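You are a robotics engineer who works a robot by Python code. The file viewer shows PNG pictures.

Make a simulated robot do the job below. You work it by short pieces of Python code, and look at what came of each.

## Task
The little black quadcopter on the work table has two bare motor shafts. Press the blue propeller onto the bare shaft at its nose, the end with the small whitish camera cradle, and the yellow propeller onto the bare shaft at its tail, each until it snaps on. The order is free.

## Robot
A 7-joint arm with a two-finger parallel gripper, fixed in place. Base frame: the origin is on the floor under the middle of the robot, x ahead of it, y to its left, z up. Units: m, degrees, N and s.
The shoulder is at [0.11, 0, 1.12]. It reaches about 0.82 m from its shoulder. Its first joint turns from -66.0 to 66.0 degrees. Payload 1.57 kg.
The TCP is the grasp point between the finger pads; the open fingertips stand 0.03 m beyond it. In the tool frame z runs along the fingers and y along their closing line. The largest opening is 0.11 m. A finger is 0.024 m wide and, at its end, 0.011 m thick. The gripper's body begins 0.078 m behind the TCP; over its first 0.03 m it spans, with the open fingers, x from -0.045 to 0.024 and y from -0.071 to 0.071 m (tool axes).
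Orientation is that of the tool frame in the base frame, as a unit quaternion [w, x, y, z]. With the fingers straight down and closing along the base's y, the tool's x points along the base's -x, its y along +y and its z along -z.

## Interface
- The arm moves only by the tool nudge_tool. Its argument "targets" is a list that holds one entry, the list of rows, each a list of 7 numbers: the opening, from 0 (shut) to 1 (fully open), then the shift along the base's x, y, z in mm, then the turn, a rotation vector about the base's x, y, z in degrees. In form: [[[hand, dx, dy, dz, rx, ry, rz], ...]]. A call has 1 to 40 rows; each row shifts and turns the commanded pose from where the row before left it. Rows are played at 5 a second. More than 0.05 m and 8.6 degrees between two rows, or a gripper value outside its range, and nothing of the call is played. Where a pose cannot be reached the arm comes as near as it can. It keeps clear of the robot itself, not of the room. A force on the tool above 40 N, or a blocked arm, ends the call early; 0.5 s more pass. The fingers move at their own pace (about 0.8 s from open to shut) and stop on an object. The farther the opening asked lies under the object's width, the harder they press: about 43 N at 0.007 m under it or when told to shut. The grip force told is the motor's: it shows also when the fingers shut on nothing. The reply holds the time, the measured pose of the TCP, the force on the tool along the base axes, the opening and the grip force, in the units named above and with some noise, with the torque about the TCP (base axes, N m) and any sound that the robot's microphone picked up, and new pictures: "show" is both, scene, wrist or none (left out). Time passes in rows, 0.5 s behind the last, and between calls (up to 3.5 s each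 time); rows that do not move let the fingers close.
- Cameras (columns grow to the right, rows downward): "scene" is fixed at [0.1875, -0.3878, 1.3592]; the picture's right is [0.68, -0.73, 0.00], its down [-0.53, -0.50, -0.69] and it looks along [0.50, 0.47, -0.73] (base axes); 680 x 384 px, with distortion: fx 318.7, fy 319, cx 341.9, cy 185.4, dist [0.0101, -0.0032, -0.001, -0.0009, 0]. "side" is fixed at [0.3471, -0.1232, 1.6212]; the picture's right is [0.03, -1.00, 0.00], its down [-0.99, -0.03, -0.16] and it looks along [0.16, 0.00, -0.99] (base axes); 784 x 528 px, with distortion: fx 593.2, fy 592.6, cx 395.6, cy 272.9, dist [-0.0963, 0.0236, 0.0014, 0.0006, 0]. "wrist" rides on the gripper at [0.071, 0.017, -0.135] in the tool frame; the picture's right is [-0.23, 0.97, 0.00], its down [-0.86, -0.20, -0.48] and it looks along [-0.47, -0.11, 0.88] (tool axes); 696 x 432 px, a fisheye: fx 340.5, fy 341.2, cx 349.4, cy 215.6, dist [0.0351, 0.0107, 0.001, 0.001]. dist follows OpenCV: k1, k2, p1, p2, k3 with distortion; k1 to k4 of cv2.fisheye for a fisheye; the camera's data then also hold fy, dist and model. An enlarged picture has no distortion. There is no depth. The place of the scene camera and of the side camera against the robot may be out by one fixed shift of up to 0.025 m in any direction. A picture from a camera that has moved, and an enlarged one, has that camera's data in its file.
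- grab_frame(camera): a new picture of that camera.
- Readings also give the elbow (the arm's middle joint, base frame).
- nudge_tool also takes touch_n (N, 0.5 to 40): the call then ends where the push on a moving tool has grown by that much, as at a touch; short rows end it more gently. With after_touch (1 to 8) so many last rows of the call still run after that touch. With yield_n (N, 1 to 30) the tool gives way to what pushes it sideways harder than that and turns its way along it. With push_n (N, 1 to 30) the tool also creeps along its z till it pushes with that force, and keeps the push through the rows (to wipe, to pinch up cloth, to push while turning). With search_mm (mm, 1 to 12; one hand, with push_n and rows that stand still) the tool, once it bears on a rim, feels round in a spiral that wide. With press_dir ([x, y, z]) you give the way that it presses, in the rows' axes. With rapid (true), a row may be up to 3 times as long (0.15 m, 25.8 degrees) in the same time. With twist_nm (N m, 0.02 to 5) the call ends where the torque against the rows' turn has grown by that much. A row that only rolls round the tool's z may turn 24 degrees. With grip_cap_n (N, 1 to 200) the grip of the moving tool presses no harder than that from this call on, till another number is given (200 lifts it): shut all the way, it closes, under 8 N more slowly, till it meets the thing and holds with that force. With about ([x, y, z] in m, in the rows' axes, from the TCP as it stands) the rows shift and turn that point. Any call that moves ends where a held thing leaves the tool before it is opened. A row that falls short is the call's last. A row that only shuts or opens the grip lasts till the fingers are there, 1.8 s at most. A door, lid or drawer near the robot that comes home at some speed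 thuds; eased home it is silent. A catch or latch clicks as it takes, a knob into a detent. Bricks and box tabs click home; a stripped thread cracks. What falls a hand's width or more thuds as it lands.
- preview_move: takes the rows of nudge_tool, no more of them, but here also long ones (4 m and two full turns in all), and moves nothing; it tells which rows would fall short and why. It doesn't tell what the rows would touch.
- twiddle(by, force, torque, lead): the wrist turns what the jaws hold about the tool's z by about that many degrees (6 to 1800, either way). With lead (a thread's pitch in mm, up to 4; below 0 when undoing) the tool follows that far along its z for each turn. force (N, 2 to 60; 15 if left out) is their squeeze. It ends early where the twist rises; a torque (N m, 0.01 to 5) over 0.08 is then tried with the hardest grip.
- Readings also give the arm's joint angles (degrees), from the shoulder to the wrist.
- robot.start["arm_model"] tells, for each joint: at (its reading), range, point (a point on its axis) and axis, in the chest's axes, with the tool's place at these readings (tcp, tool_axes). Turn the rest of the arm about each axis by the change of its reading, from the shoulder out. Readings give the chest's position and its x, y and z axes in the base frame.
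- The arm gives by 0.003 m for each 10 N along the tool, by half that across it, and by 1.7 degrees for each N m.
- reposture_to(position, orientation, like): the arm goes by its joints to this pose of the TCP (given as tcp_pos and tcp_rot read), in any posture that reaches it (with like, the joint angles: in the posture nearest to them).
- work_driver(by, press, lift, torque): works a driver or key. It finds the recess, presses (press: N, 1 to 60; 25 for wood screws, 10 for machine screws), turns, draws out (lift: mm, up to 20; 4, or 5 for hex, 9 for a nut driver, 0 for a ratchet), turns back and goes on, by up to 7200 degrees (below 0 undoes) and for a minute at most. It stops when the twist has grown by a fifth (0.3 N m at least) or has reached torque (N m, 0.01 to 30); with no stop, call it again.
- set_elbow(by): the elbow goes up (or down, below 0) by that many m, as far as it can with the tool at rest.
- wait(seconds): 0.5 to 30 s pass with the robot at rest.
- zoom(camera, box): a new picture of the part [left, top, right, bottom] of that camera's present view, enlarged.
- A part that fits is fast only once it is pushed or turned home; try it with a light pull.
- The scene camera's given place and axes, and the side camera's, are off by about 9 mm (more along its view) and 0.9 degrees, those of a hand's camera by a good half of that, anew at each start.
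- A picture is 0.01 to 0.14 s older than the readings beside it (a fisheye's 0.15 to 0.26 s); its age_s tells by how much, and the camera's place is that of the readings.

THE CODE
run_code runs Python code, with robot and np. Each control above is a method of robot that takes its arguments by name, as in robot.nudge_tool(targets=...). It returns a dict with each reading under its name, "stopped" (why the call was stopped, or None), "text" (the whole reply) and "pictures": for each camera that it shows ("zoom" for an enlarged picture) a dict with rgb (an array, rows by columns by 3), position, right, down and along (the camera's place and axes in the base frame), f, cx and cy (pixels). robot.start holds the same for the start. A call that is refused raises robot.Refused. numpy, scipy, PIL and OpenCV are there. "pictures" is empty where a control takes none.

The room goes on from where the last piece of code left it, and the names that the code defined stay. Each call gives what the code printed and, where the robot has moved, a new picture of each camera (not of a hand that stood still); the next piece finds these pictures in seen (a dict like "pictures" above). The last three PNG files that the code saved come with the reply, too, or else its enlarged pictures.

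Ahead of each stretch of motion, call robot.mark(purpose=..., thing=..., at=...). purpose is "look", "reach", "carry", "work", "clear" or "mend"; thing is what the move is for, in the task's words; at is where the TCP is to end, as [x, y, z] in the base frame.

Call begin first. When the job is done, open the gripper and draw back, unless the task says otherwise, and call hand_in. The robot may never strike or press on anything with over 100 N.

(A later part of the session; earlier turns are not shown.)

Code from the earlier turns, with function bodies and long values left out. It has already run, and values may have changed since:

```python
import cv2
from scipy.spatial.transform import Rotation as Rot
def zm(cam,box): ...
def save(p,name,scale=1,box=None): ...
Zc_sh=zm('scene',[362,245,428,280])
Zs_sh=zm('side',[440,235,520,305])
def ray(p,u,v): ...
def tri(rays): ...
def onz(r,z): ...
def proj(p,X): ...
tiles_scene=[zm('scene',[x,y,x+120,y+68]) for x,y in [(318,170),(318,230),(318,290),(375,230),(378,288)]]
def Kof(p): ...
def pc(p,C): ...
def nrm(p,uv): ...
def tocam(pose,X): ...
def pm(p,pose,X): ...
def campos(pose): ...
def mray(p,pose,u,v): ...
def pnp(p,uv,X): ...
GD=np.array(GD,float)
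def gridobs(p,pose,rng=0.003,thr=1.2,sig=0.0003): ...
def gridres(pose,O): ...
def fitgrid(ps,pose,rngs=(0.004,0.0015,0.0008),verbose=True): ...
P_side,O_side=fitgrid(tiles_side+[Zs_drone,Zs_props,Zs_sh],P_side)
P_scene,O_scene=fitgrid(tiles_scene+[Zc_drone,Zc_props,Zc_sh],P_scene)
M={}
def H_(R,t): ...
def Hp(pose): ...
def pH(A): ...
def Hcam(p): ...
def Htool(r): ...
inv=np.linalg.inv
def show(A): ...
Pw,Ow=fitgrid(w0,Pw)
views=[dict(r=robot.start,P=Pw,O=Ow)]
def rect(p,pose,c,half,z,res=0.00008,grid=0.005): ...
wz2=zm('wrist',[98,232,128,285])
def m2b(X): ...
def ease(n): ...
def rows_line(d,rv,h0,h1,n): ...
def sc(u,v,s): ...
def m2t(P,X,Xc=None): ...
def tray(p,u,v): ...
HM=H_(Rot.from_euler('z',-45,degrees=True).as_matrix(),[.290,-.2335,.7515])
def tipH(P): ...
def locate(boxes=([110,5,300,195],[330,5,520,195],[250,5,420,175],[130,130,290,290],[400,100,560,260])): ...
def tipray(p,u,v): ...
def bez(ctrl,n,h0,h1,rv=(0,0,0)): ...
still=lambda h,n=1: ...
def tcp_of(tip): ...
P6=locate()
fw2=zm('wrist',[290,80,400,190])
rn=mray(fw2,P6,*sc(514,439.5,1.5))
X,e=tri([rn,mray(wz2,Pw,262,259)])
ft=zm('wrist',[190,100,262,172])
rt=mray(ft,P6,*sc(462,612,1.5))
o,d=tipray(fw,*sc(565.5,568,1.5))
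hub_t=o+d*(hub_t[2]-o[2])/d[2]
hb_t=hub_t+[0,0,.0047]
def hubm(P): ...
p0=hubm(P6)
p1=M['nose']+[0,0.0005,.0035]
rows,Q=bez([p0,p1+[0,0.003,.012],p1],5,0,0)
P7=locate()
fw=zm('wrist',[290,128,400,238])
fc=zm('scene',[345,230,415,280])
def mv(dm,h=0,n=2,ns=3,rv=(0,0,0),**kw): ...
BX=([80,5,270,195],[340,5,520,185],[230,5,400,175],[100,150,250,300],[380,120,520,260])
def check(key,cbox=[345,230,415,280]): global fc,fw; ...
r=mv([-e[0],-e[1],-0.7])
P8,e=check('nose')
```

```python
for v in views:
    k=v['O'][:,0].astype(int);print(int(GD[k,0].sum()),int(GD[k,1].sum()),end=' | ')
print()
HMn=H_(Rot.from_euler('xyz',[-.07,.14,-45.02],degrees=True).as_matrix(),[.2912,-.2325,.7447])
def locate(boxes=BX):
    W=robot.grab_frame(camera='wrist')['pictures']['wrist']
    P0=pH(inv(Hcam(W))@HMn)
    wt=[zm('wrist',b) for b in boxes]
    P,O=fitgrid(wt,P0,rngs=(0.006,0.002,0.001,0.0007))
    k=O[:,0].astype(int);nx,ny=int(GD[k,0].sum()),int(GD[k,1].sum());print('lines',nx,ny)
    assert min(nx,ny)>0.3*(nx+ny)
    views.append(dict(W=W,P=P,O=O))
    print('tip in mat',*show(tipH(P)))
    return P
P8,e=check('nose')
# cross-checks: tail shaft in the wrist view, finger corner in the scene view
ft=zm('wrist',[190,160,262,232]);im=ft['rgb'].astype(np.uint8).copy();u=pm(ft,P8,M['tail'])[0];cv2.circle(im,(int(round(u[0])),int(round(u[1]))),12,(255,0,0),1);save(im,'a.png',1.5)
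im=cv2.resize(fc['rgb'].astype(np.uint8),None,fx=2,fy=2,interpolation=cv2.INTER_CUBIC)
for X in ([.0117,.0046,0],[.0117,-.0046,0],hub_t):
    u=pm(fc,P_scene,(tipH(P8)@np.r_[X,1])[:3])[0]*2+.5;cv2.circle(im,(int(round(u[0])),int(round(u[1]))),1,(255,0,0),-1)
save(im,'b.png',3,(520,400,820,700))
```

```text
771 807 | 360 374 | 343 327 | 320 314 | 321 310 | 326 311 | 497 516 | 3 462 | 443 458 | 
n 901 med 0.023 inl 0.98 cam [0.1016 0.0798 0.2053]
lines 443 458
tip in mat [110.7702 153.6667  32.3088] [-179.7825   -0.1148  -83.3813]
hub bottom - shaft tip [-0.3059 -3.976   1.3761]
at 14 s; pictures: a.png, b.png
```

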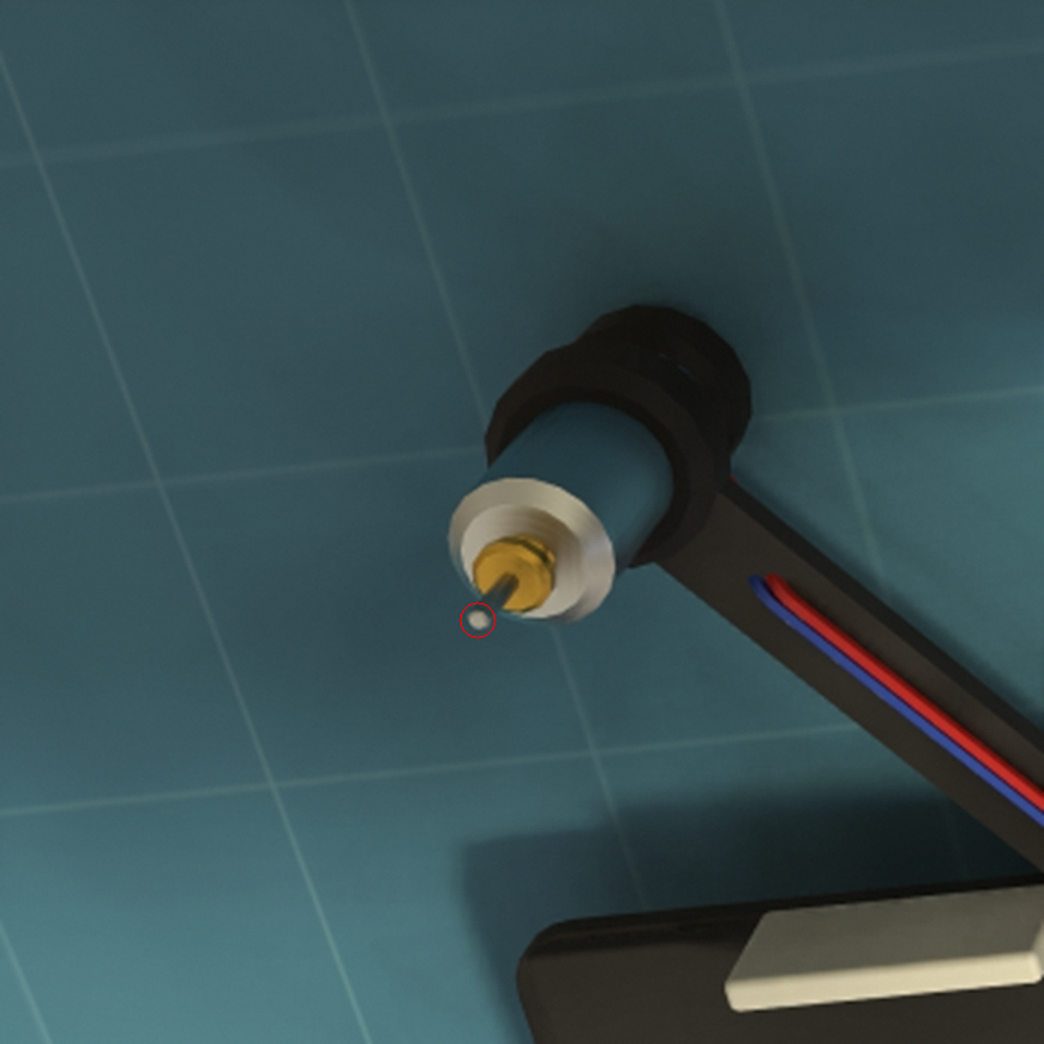

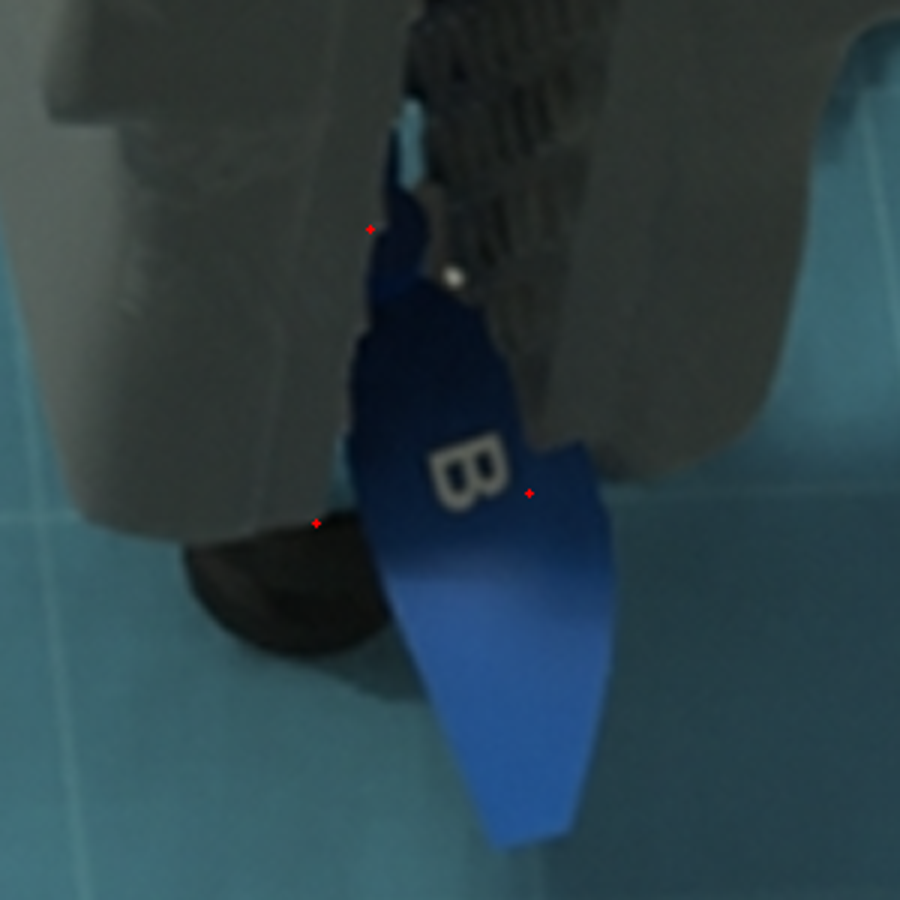

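```python
r=mv([-e[0],-e[1],-0.3]);print(r['text'])
P9,e=check('nose')
```

```text
time: 14.8
tcp_pos: [0.4809, -0.2007, 0.8141]
tcp_rot: [-0.002, -0.435, 0.901, -0.001]
contact_force: [-0.1, -0.3, -0.6]
mean force: [0.21, 0.0, 0.15]
ft_torque: [-0.02, -0.03, 0.02]
width: 0.007
gripper_force: 35.0
joint angles: [29.2, 58.6, 9.8, 103.9, -26.1, 19.8, -50.8]
elbow: [0.3744, -0.1431, 1.2712]
joints allow a turn about the tool's z of: [300.0, -160.0]
chest position: [0.1095, 0.0002, 1.1206]
chest axes: [[1.0, 0.0, 0.0], [0.0, 1.0, 0.0], [0.0, 0.0, 1.0]]
n 896 med 0.023 inl 0.98 cam [0.1028 0.0832 0.2053]
lines 434 462
tip in mat [111.8379 157.0683  32.293 ] [-179.8101   -0.1218  -83.3837]
hub bottom - shaft tip [ 0.7615 -0.5746  1.3604]
at 15 s; pictures: scene, wrist, side, a.png, b.png
```

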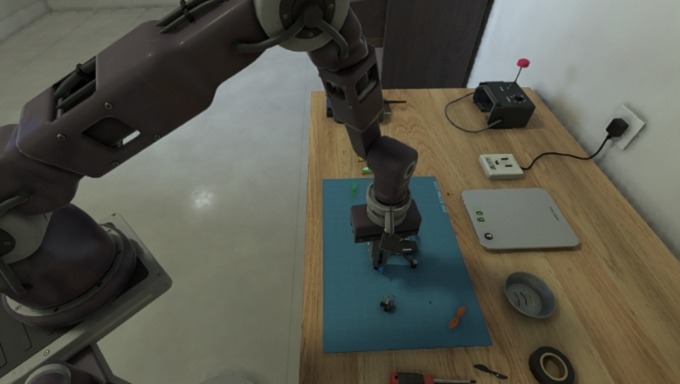

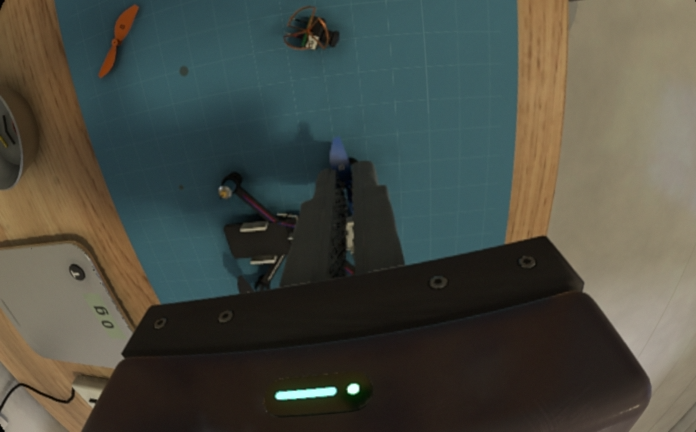

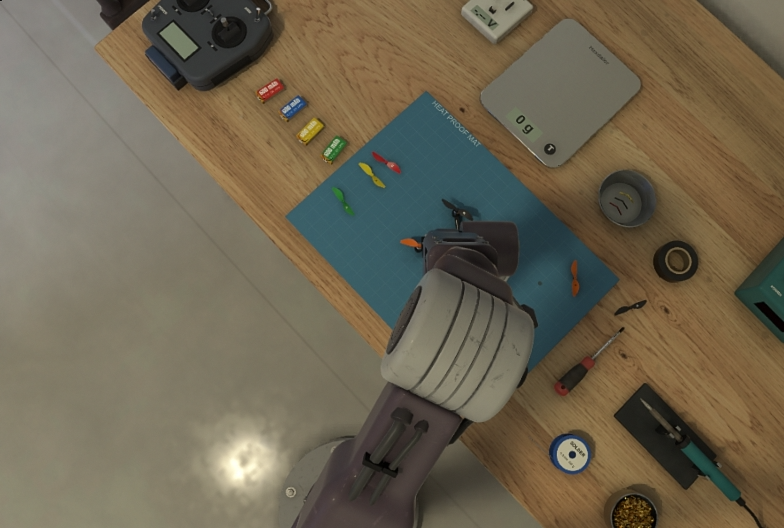

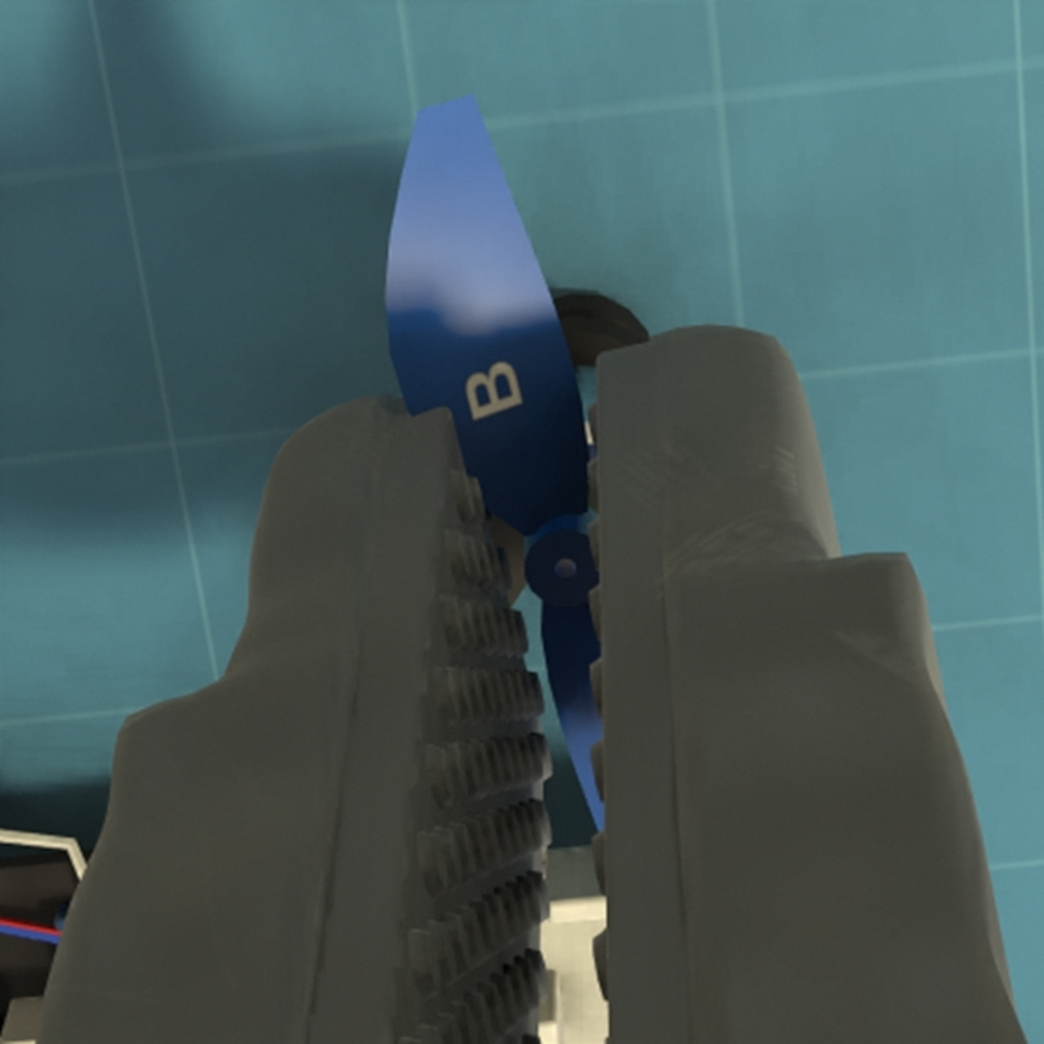

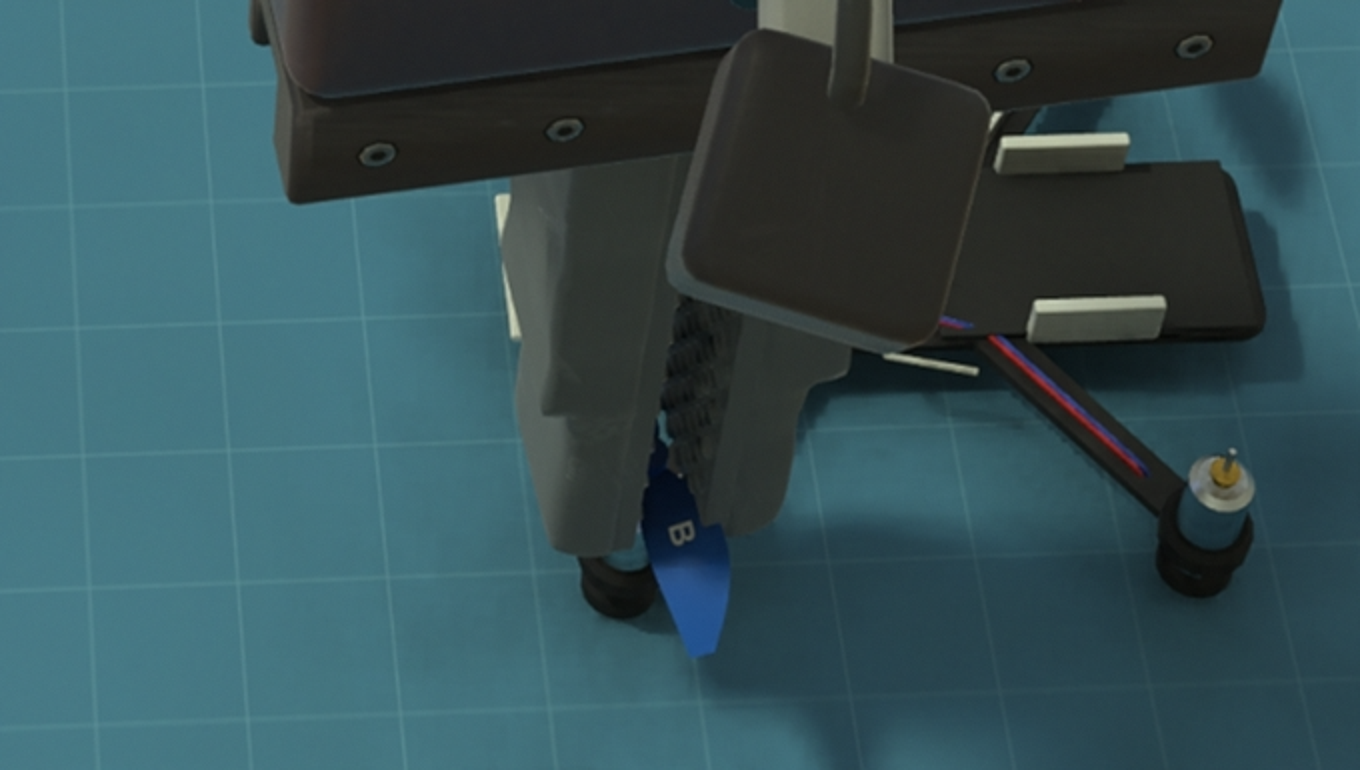

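```python
r=mv([-e[0],-e[1],-0.6],n=1,ns=2);print(r['text'])
P10,e=check('nose')
```

```text
time: 15.5
tcp_pos: [0.4797, -0.1997, 0.8146]
tcp_rot: [-0.002, -0.435, 0.901, -0.001]
contact_force: [0.5, 0.4, 0.9]
mean force: [0.0, -0.3, 0.36]
ft_torque: [0.01, 0.0, 0.01]
width: 0.007
gripper_force: 34.6
joint angles: [28.8, 58.5, 9.6, 104.2, -26.0, 19.5, -50.6]
elbow: [0.3743, -0.1419, 1.2691]
joints allow a turn about the tool's z of: [300.0, -160.0]
chest position: [0.1095, 0.0002, 1.1206]
chest axes: [[1.0, 0.0, 0.0], [0.0, 1.0, 0.0], [0.0, 0.0, 1.0]]
n 894 med 0.024 inl 0.98 cam [0.1015 0.0839 0.2053]
lines 429 465
tip in mat [110.7061 157.8188  32.341 ] [-179.7655   -0.1051  -83.3881]
hub bottom - shaft tip [-0.3699  0.1762  1.4082]
at 16 s; pictures: scene, wrist, side, a.png, b.png
```

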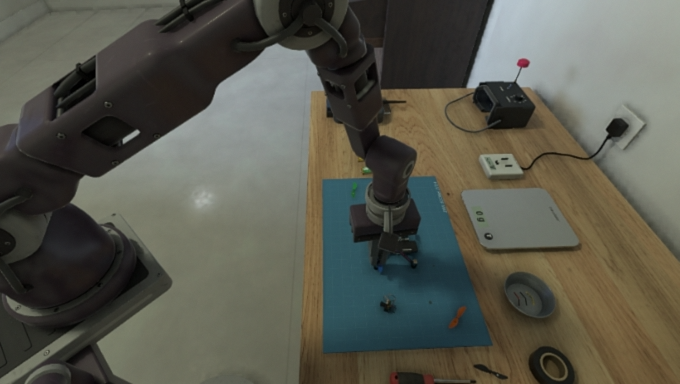

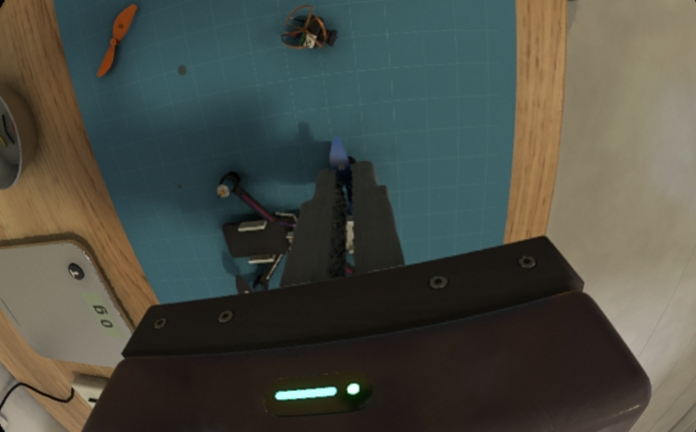

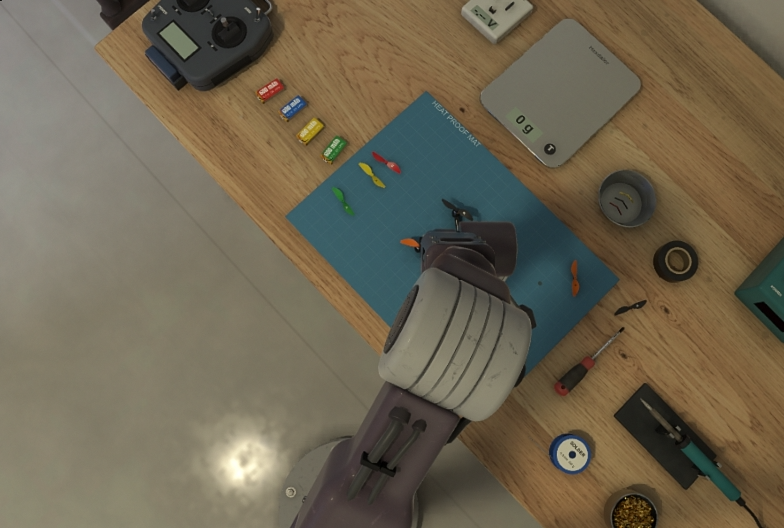

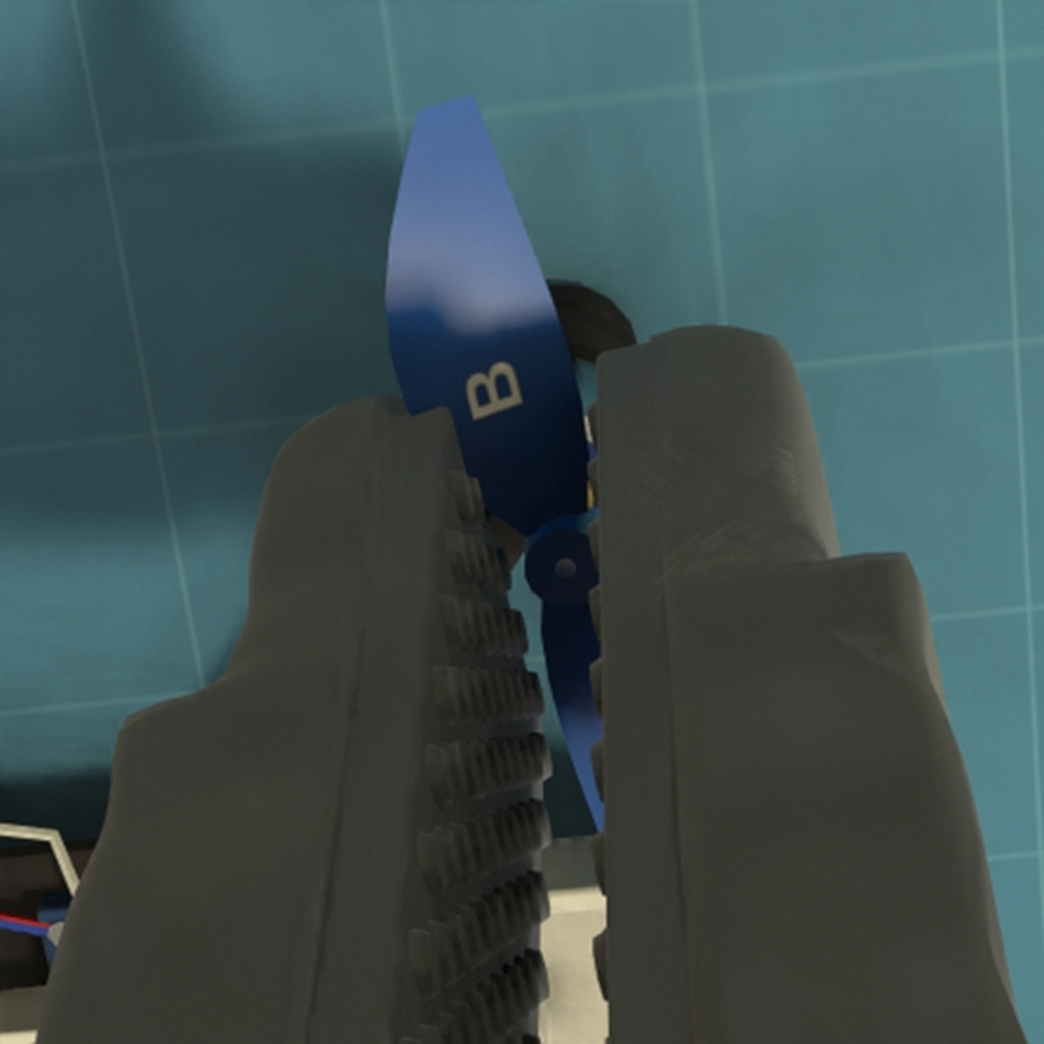

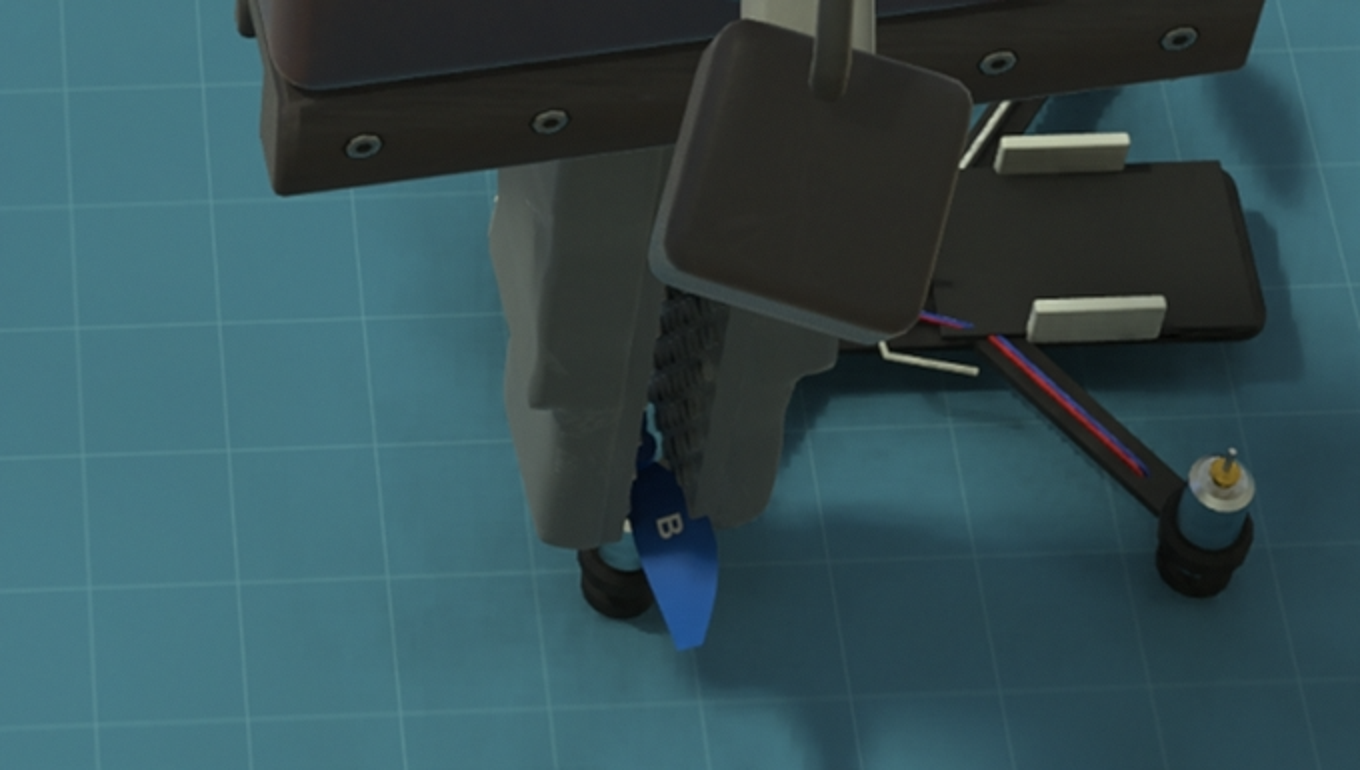

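```python
robot.mark(purpose='work',thing='blue propeller',at=tcp_of(M['nose']+[0,0,-.0035]))
d=HM[:3,:3]@np.array([0.25,-0.1,-0.7])
r=robot.nudge_tool(targets=[[[0,*map(float,d),0,0,0]]+[[0,0,0,-0.8,0,0,0]]*6+still(0,1)],touch_n=3);print(r['text'])
P11,e=check('nose')
```

```text
time: 17.8
tcp_pos: [0.4793, -0.1986, 0.8084]
tcp_rot: [-0.003, -0.435, 0.9, -0.001]
contact_force: [-0.4, 0.1, 0.8]
ft_torque: [-0.02, 0.04, -0.01]
width: 0.007
gripper_force: 35.3
joint angles: [28.6, 59.3, 9.2, 104.1, -26.2, 18.8, -50.4]
elbow: [0.3756, -0.1372, 1.2675]
joints allow a turn about the tool's z of: [300.0, -160.0]
chest position: [0.1095, 0.0002, 1.1206]
chest axes: [[1.0, 0.0, 0.0], [0.0, 1.0, 0.0], [0.0, 0.0, 1.0]]
heard: snap
stopped in row 8: the force on the tool changed by as much as was asked; the commanded pose now lies on the row's line, as far along as the tool got
n 866 med 0.022 inl 0.98 cam [0.1008 0.0839 0.1996]
lines 415 451
tip in mat [109.7277 157.6562  26.567 ] [-179.8566   -0.1672  -83.3859]
hub bottom - shaft tip [-1.3492  0.0128 -4.3652]
at 18 s; pictures: scene, wrist, side, a.png, b.png
```

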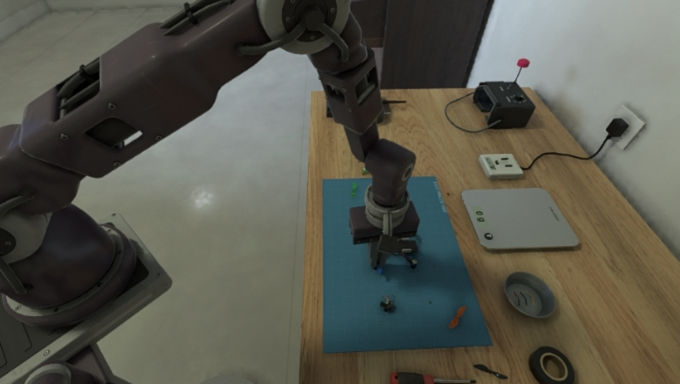

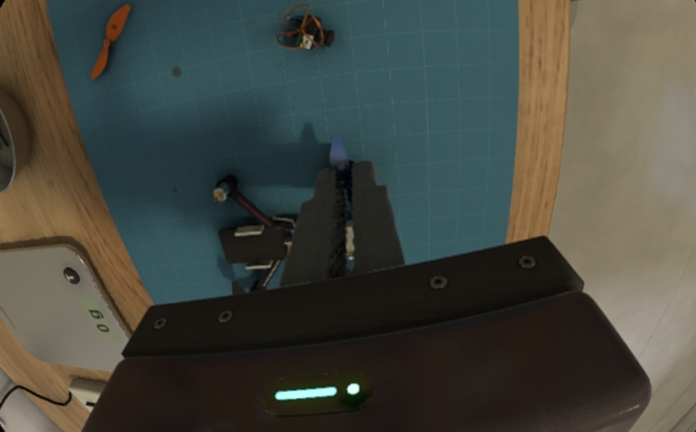

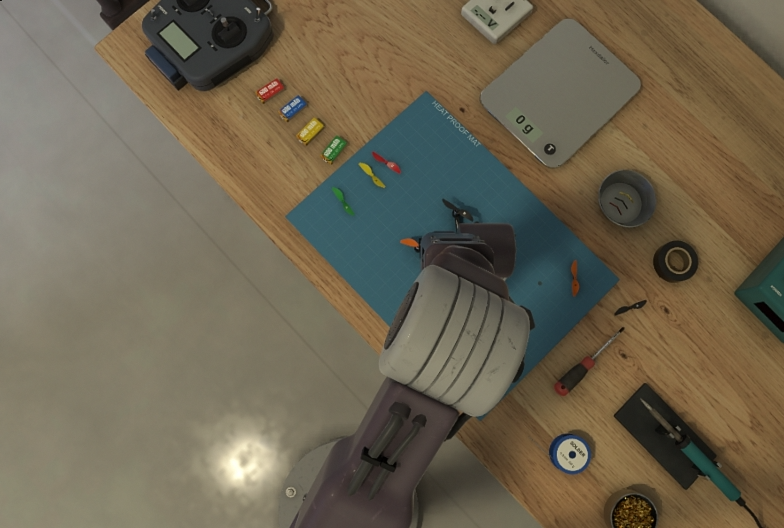

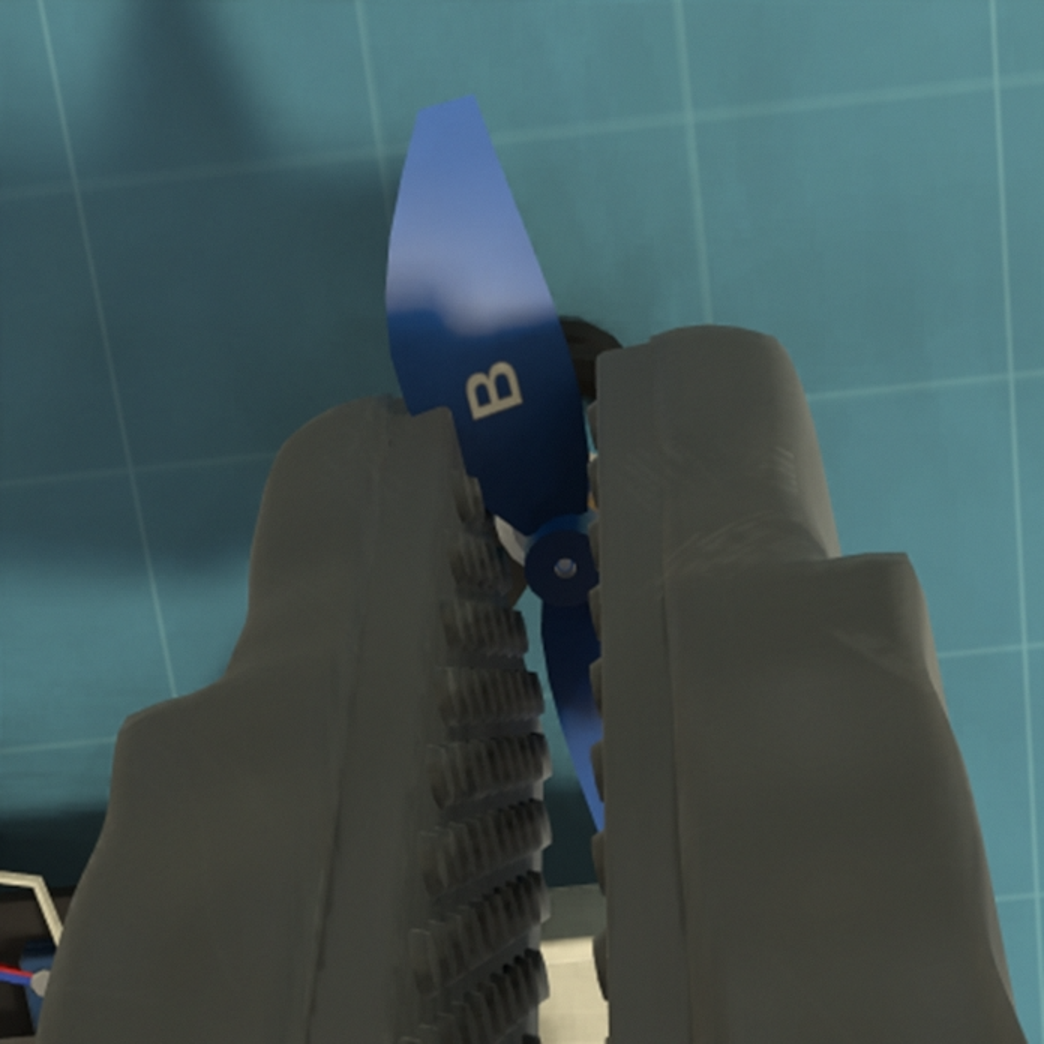

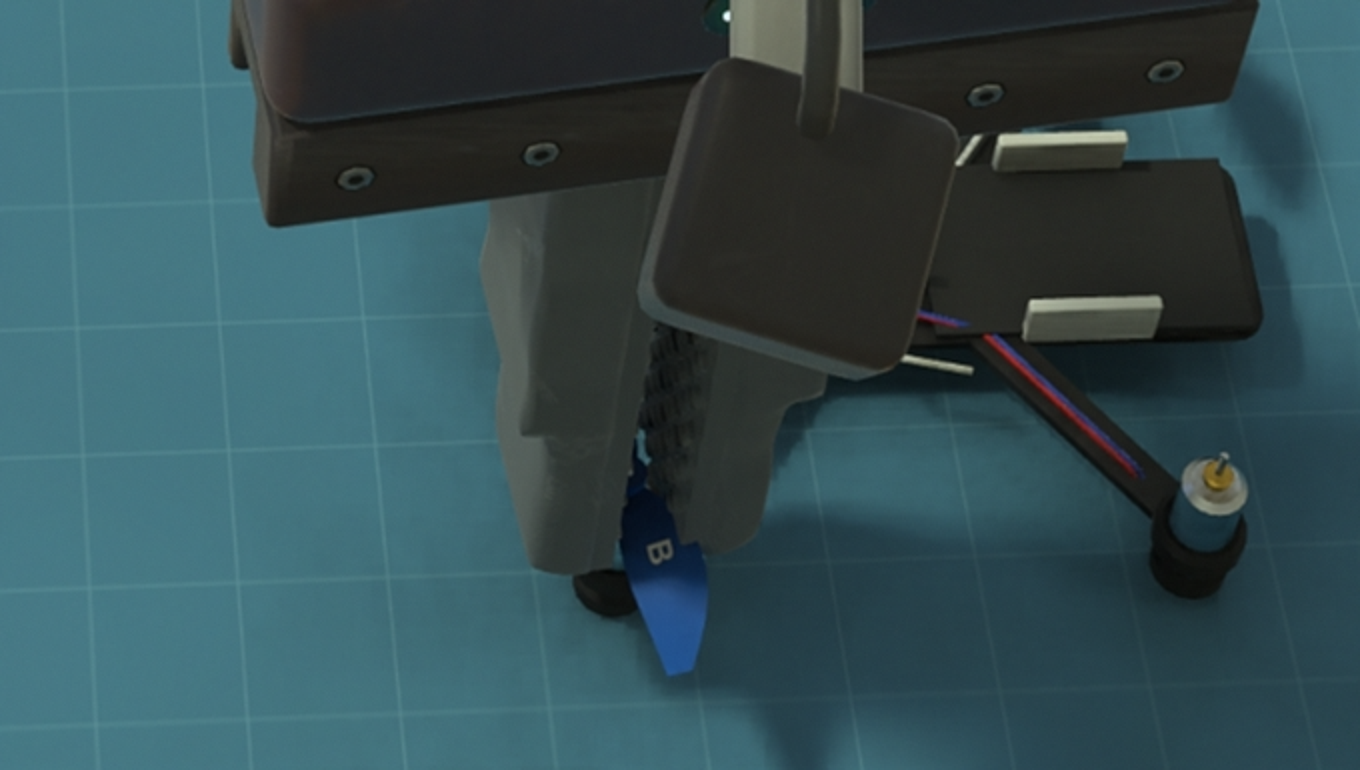

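```python
fw_prev,fc_prev=fw,fc
r=mv([0,0,2.5],n=2,ns=2);print(r['text'])
P12,e=check('nose')
save(np.hstack([fw_prev['rgb'][170:470,230:480],fw['rgb'][170:470,230:480]]),'a.png',3)
save(np.hstack([fc_prev['rgb'][180:360,240:420],fc['rgb'][180:360,240:420]]),'b.png',4)
```

```text
time: 18.7
tcp_pos: [0.4794, -0.2012, 0.8106]
tcp_rot: [-0.002, -0.435, 0.901, 0.0]
contact_force: [0.4, 0.0, -0.4]
mean force: [-0.05, 0.25, -0.47]
ft_torque: [0.02, 0.04, 0.01]
width: 0.007
gripper_force: 34.9
joint angles: [28.7, 58.9, 9.4, 104.3, -26.1, 19.0, -50.5]
elbow: [0.3812, -0.1418, 1.2727]
joints allow a turn about the tool's z of: [300.0, -160.0]
chest position: [0.1095, 0.0002, 1.1206]
chest axes: [[1.0, 0.0, 0.0], [0.0, 1.0, 0.0], [0.0, 0.0, 1.0]]
n 846 med 0.024 inl 0.98 cam [0.1007 0.0839 0.202 ]
lines 404 442
tip in mat [109.8142 157.6682  28.9827] [-179.8146   -0.1479  -83.3811]
hub bottom - shaft tip [-1.2622  0.0251 -1.9497]
at 20 s; pictures: scene, wrist, side, a.png, b.png
```

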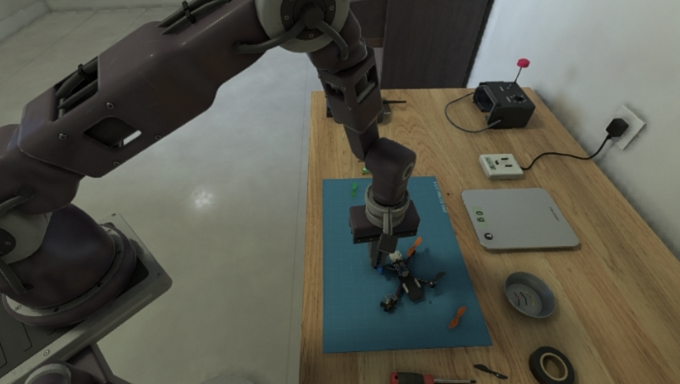

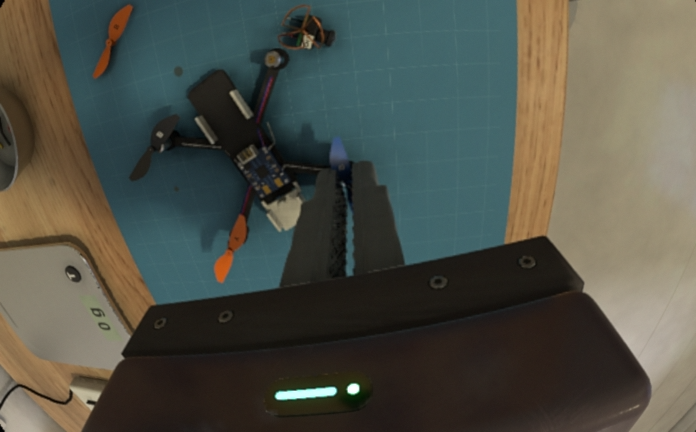

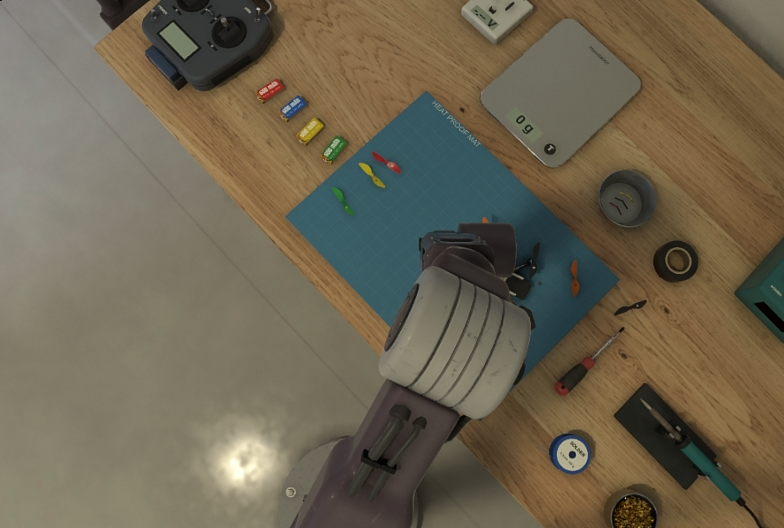

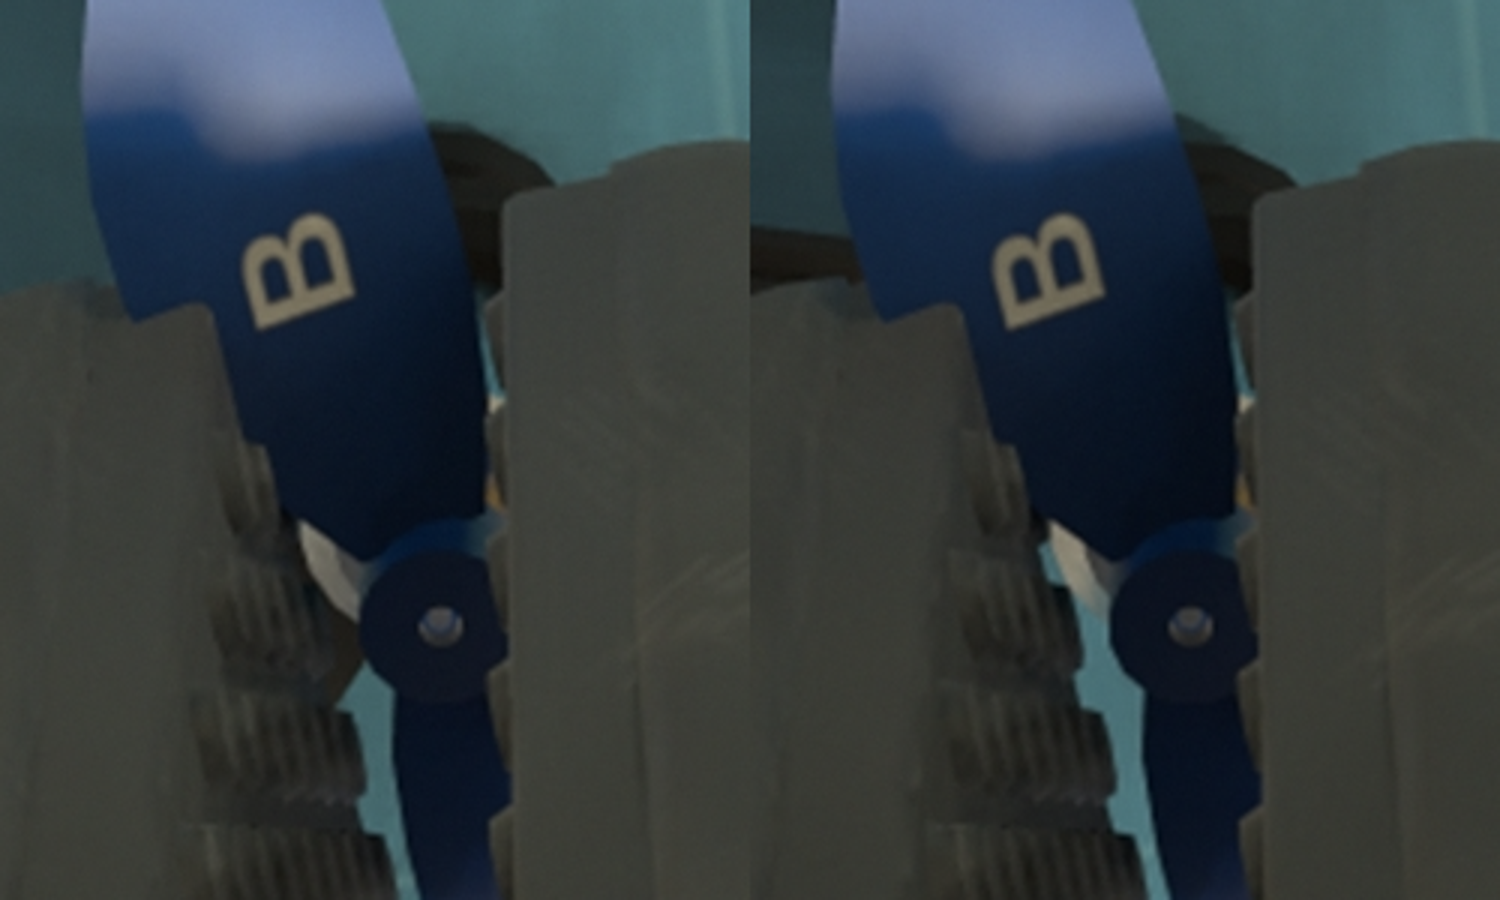

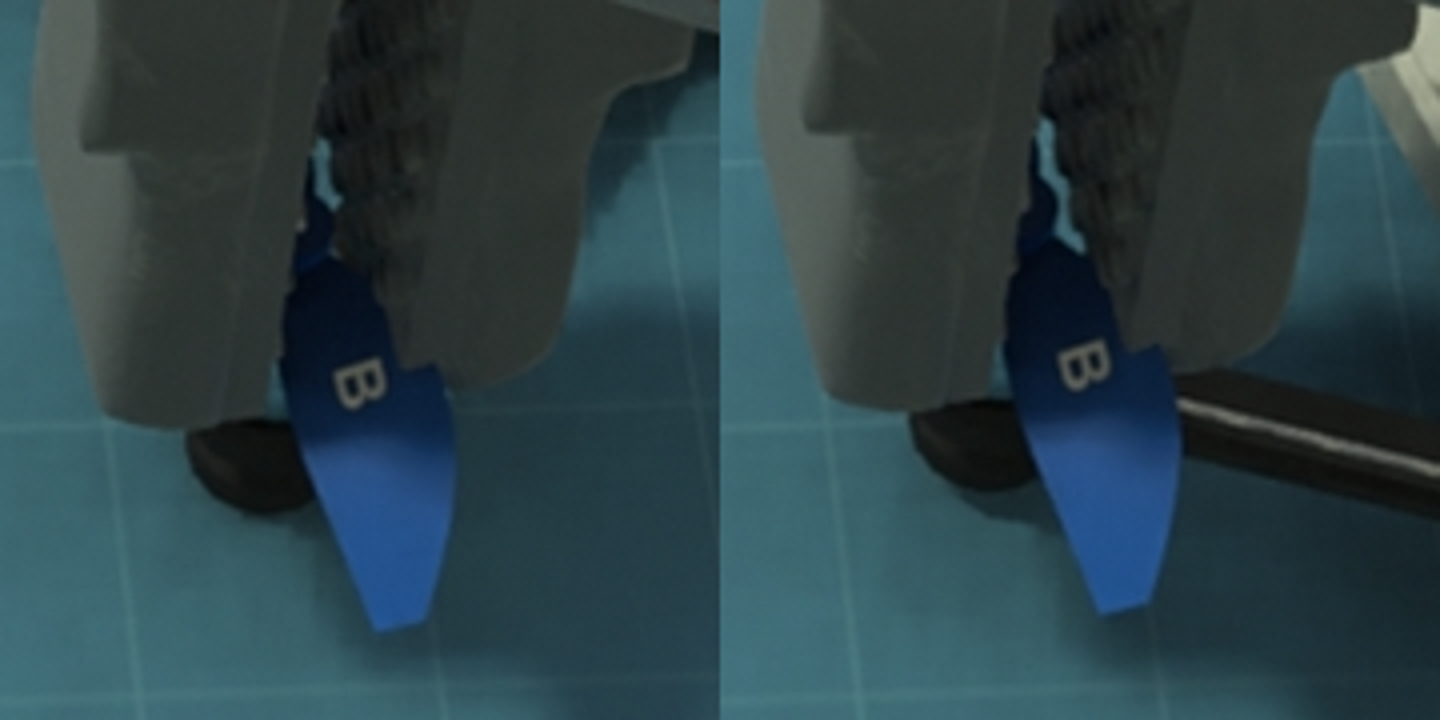

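```python
P13=locate()
d1=zm('wrist',[110,10,400,300]);d2=zm('wrist',[250,0,350,85]);d3=zm('scene',[360,228,470,325]);d4=zm('scene',[365,285,415,320])
save(d1,'a.png',1.5);save(d2,'b.png',1.2)
d5=zm('scene',[318,290,438,358])
save(np.vstack([np.hstack([d3['rgb'],d4['rgb']]),np.hstack([tiles_scene[2]['rgb'],d5['rgb']])]),'c.png')
```

```text
n 760 med 0.026 inl 0.98 cam [0.1007 0.0838 0.2019]
lines 373 387
tip in mat [109.7525 157.6833  28.9027] [-179.821    -0.1137  -83.3804]
at 20 s; pictures: a.png, b.png, c.png
```

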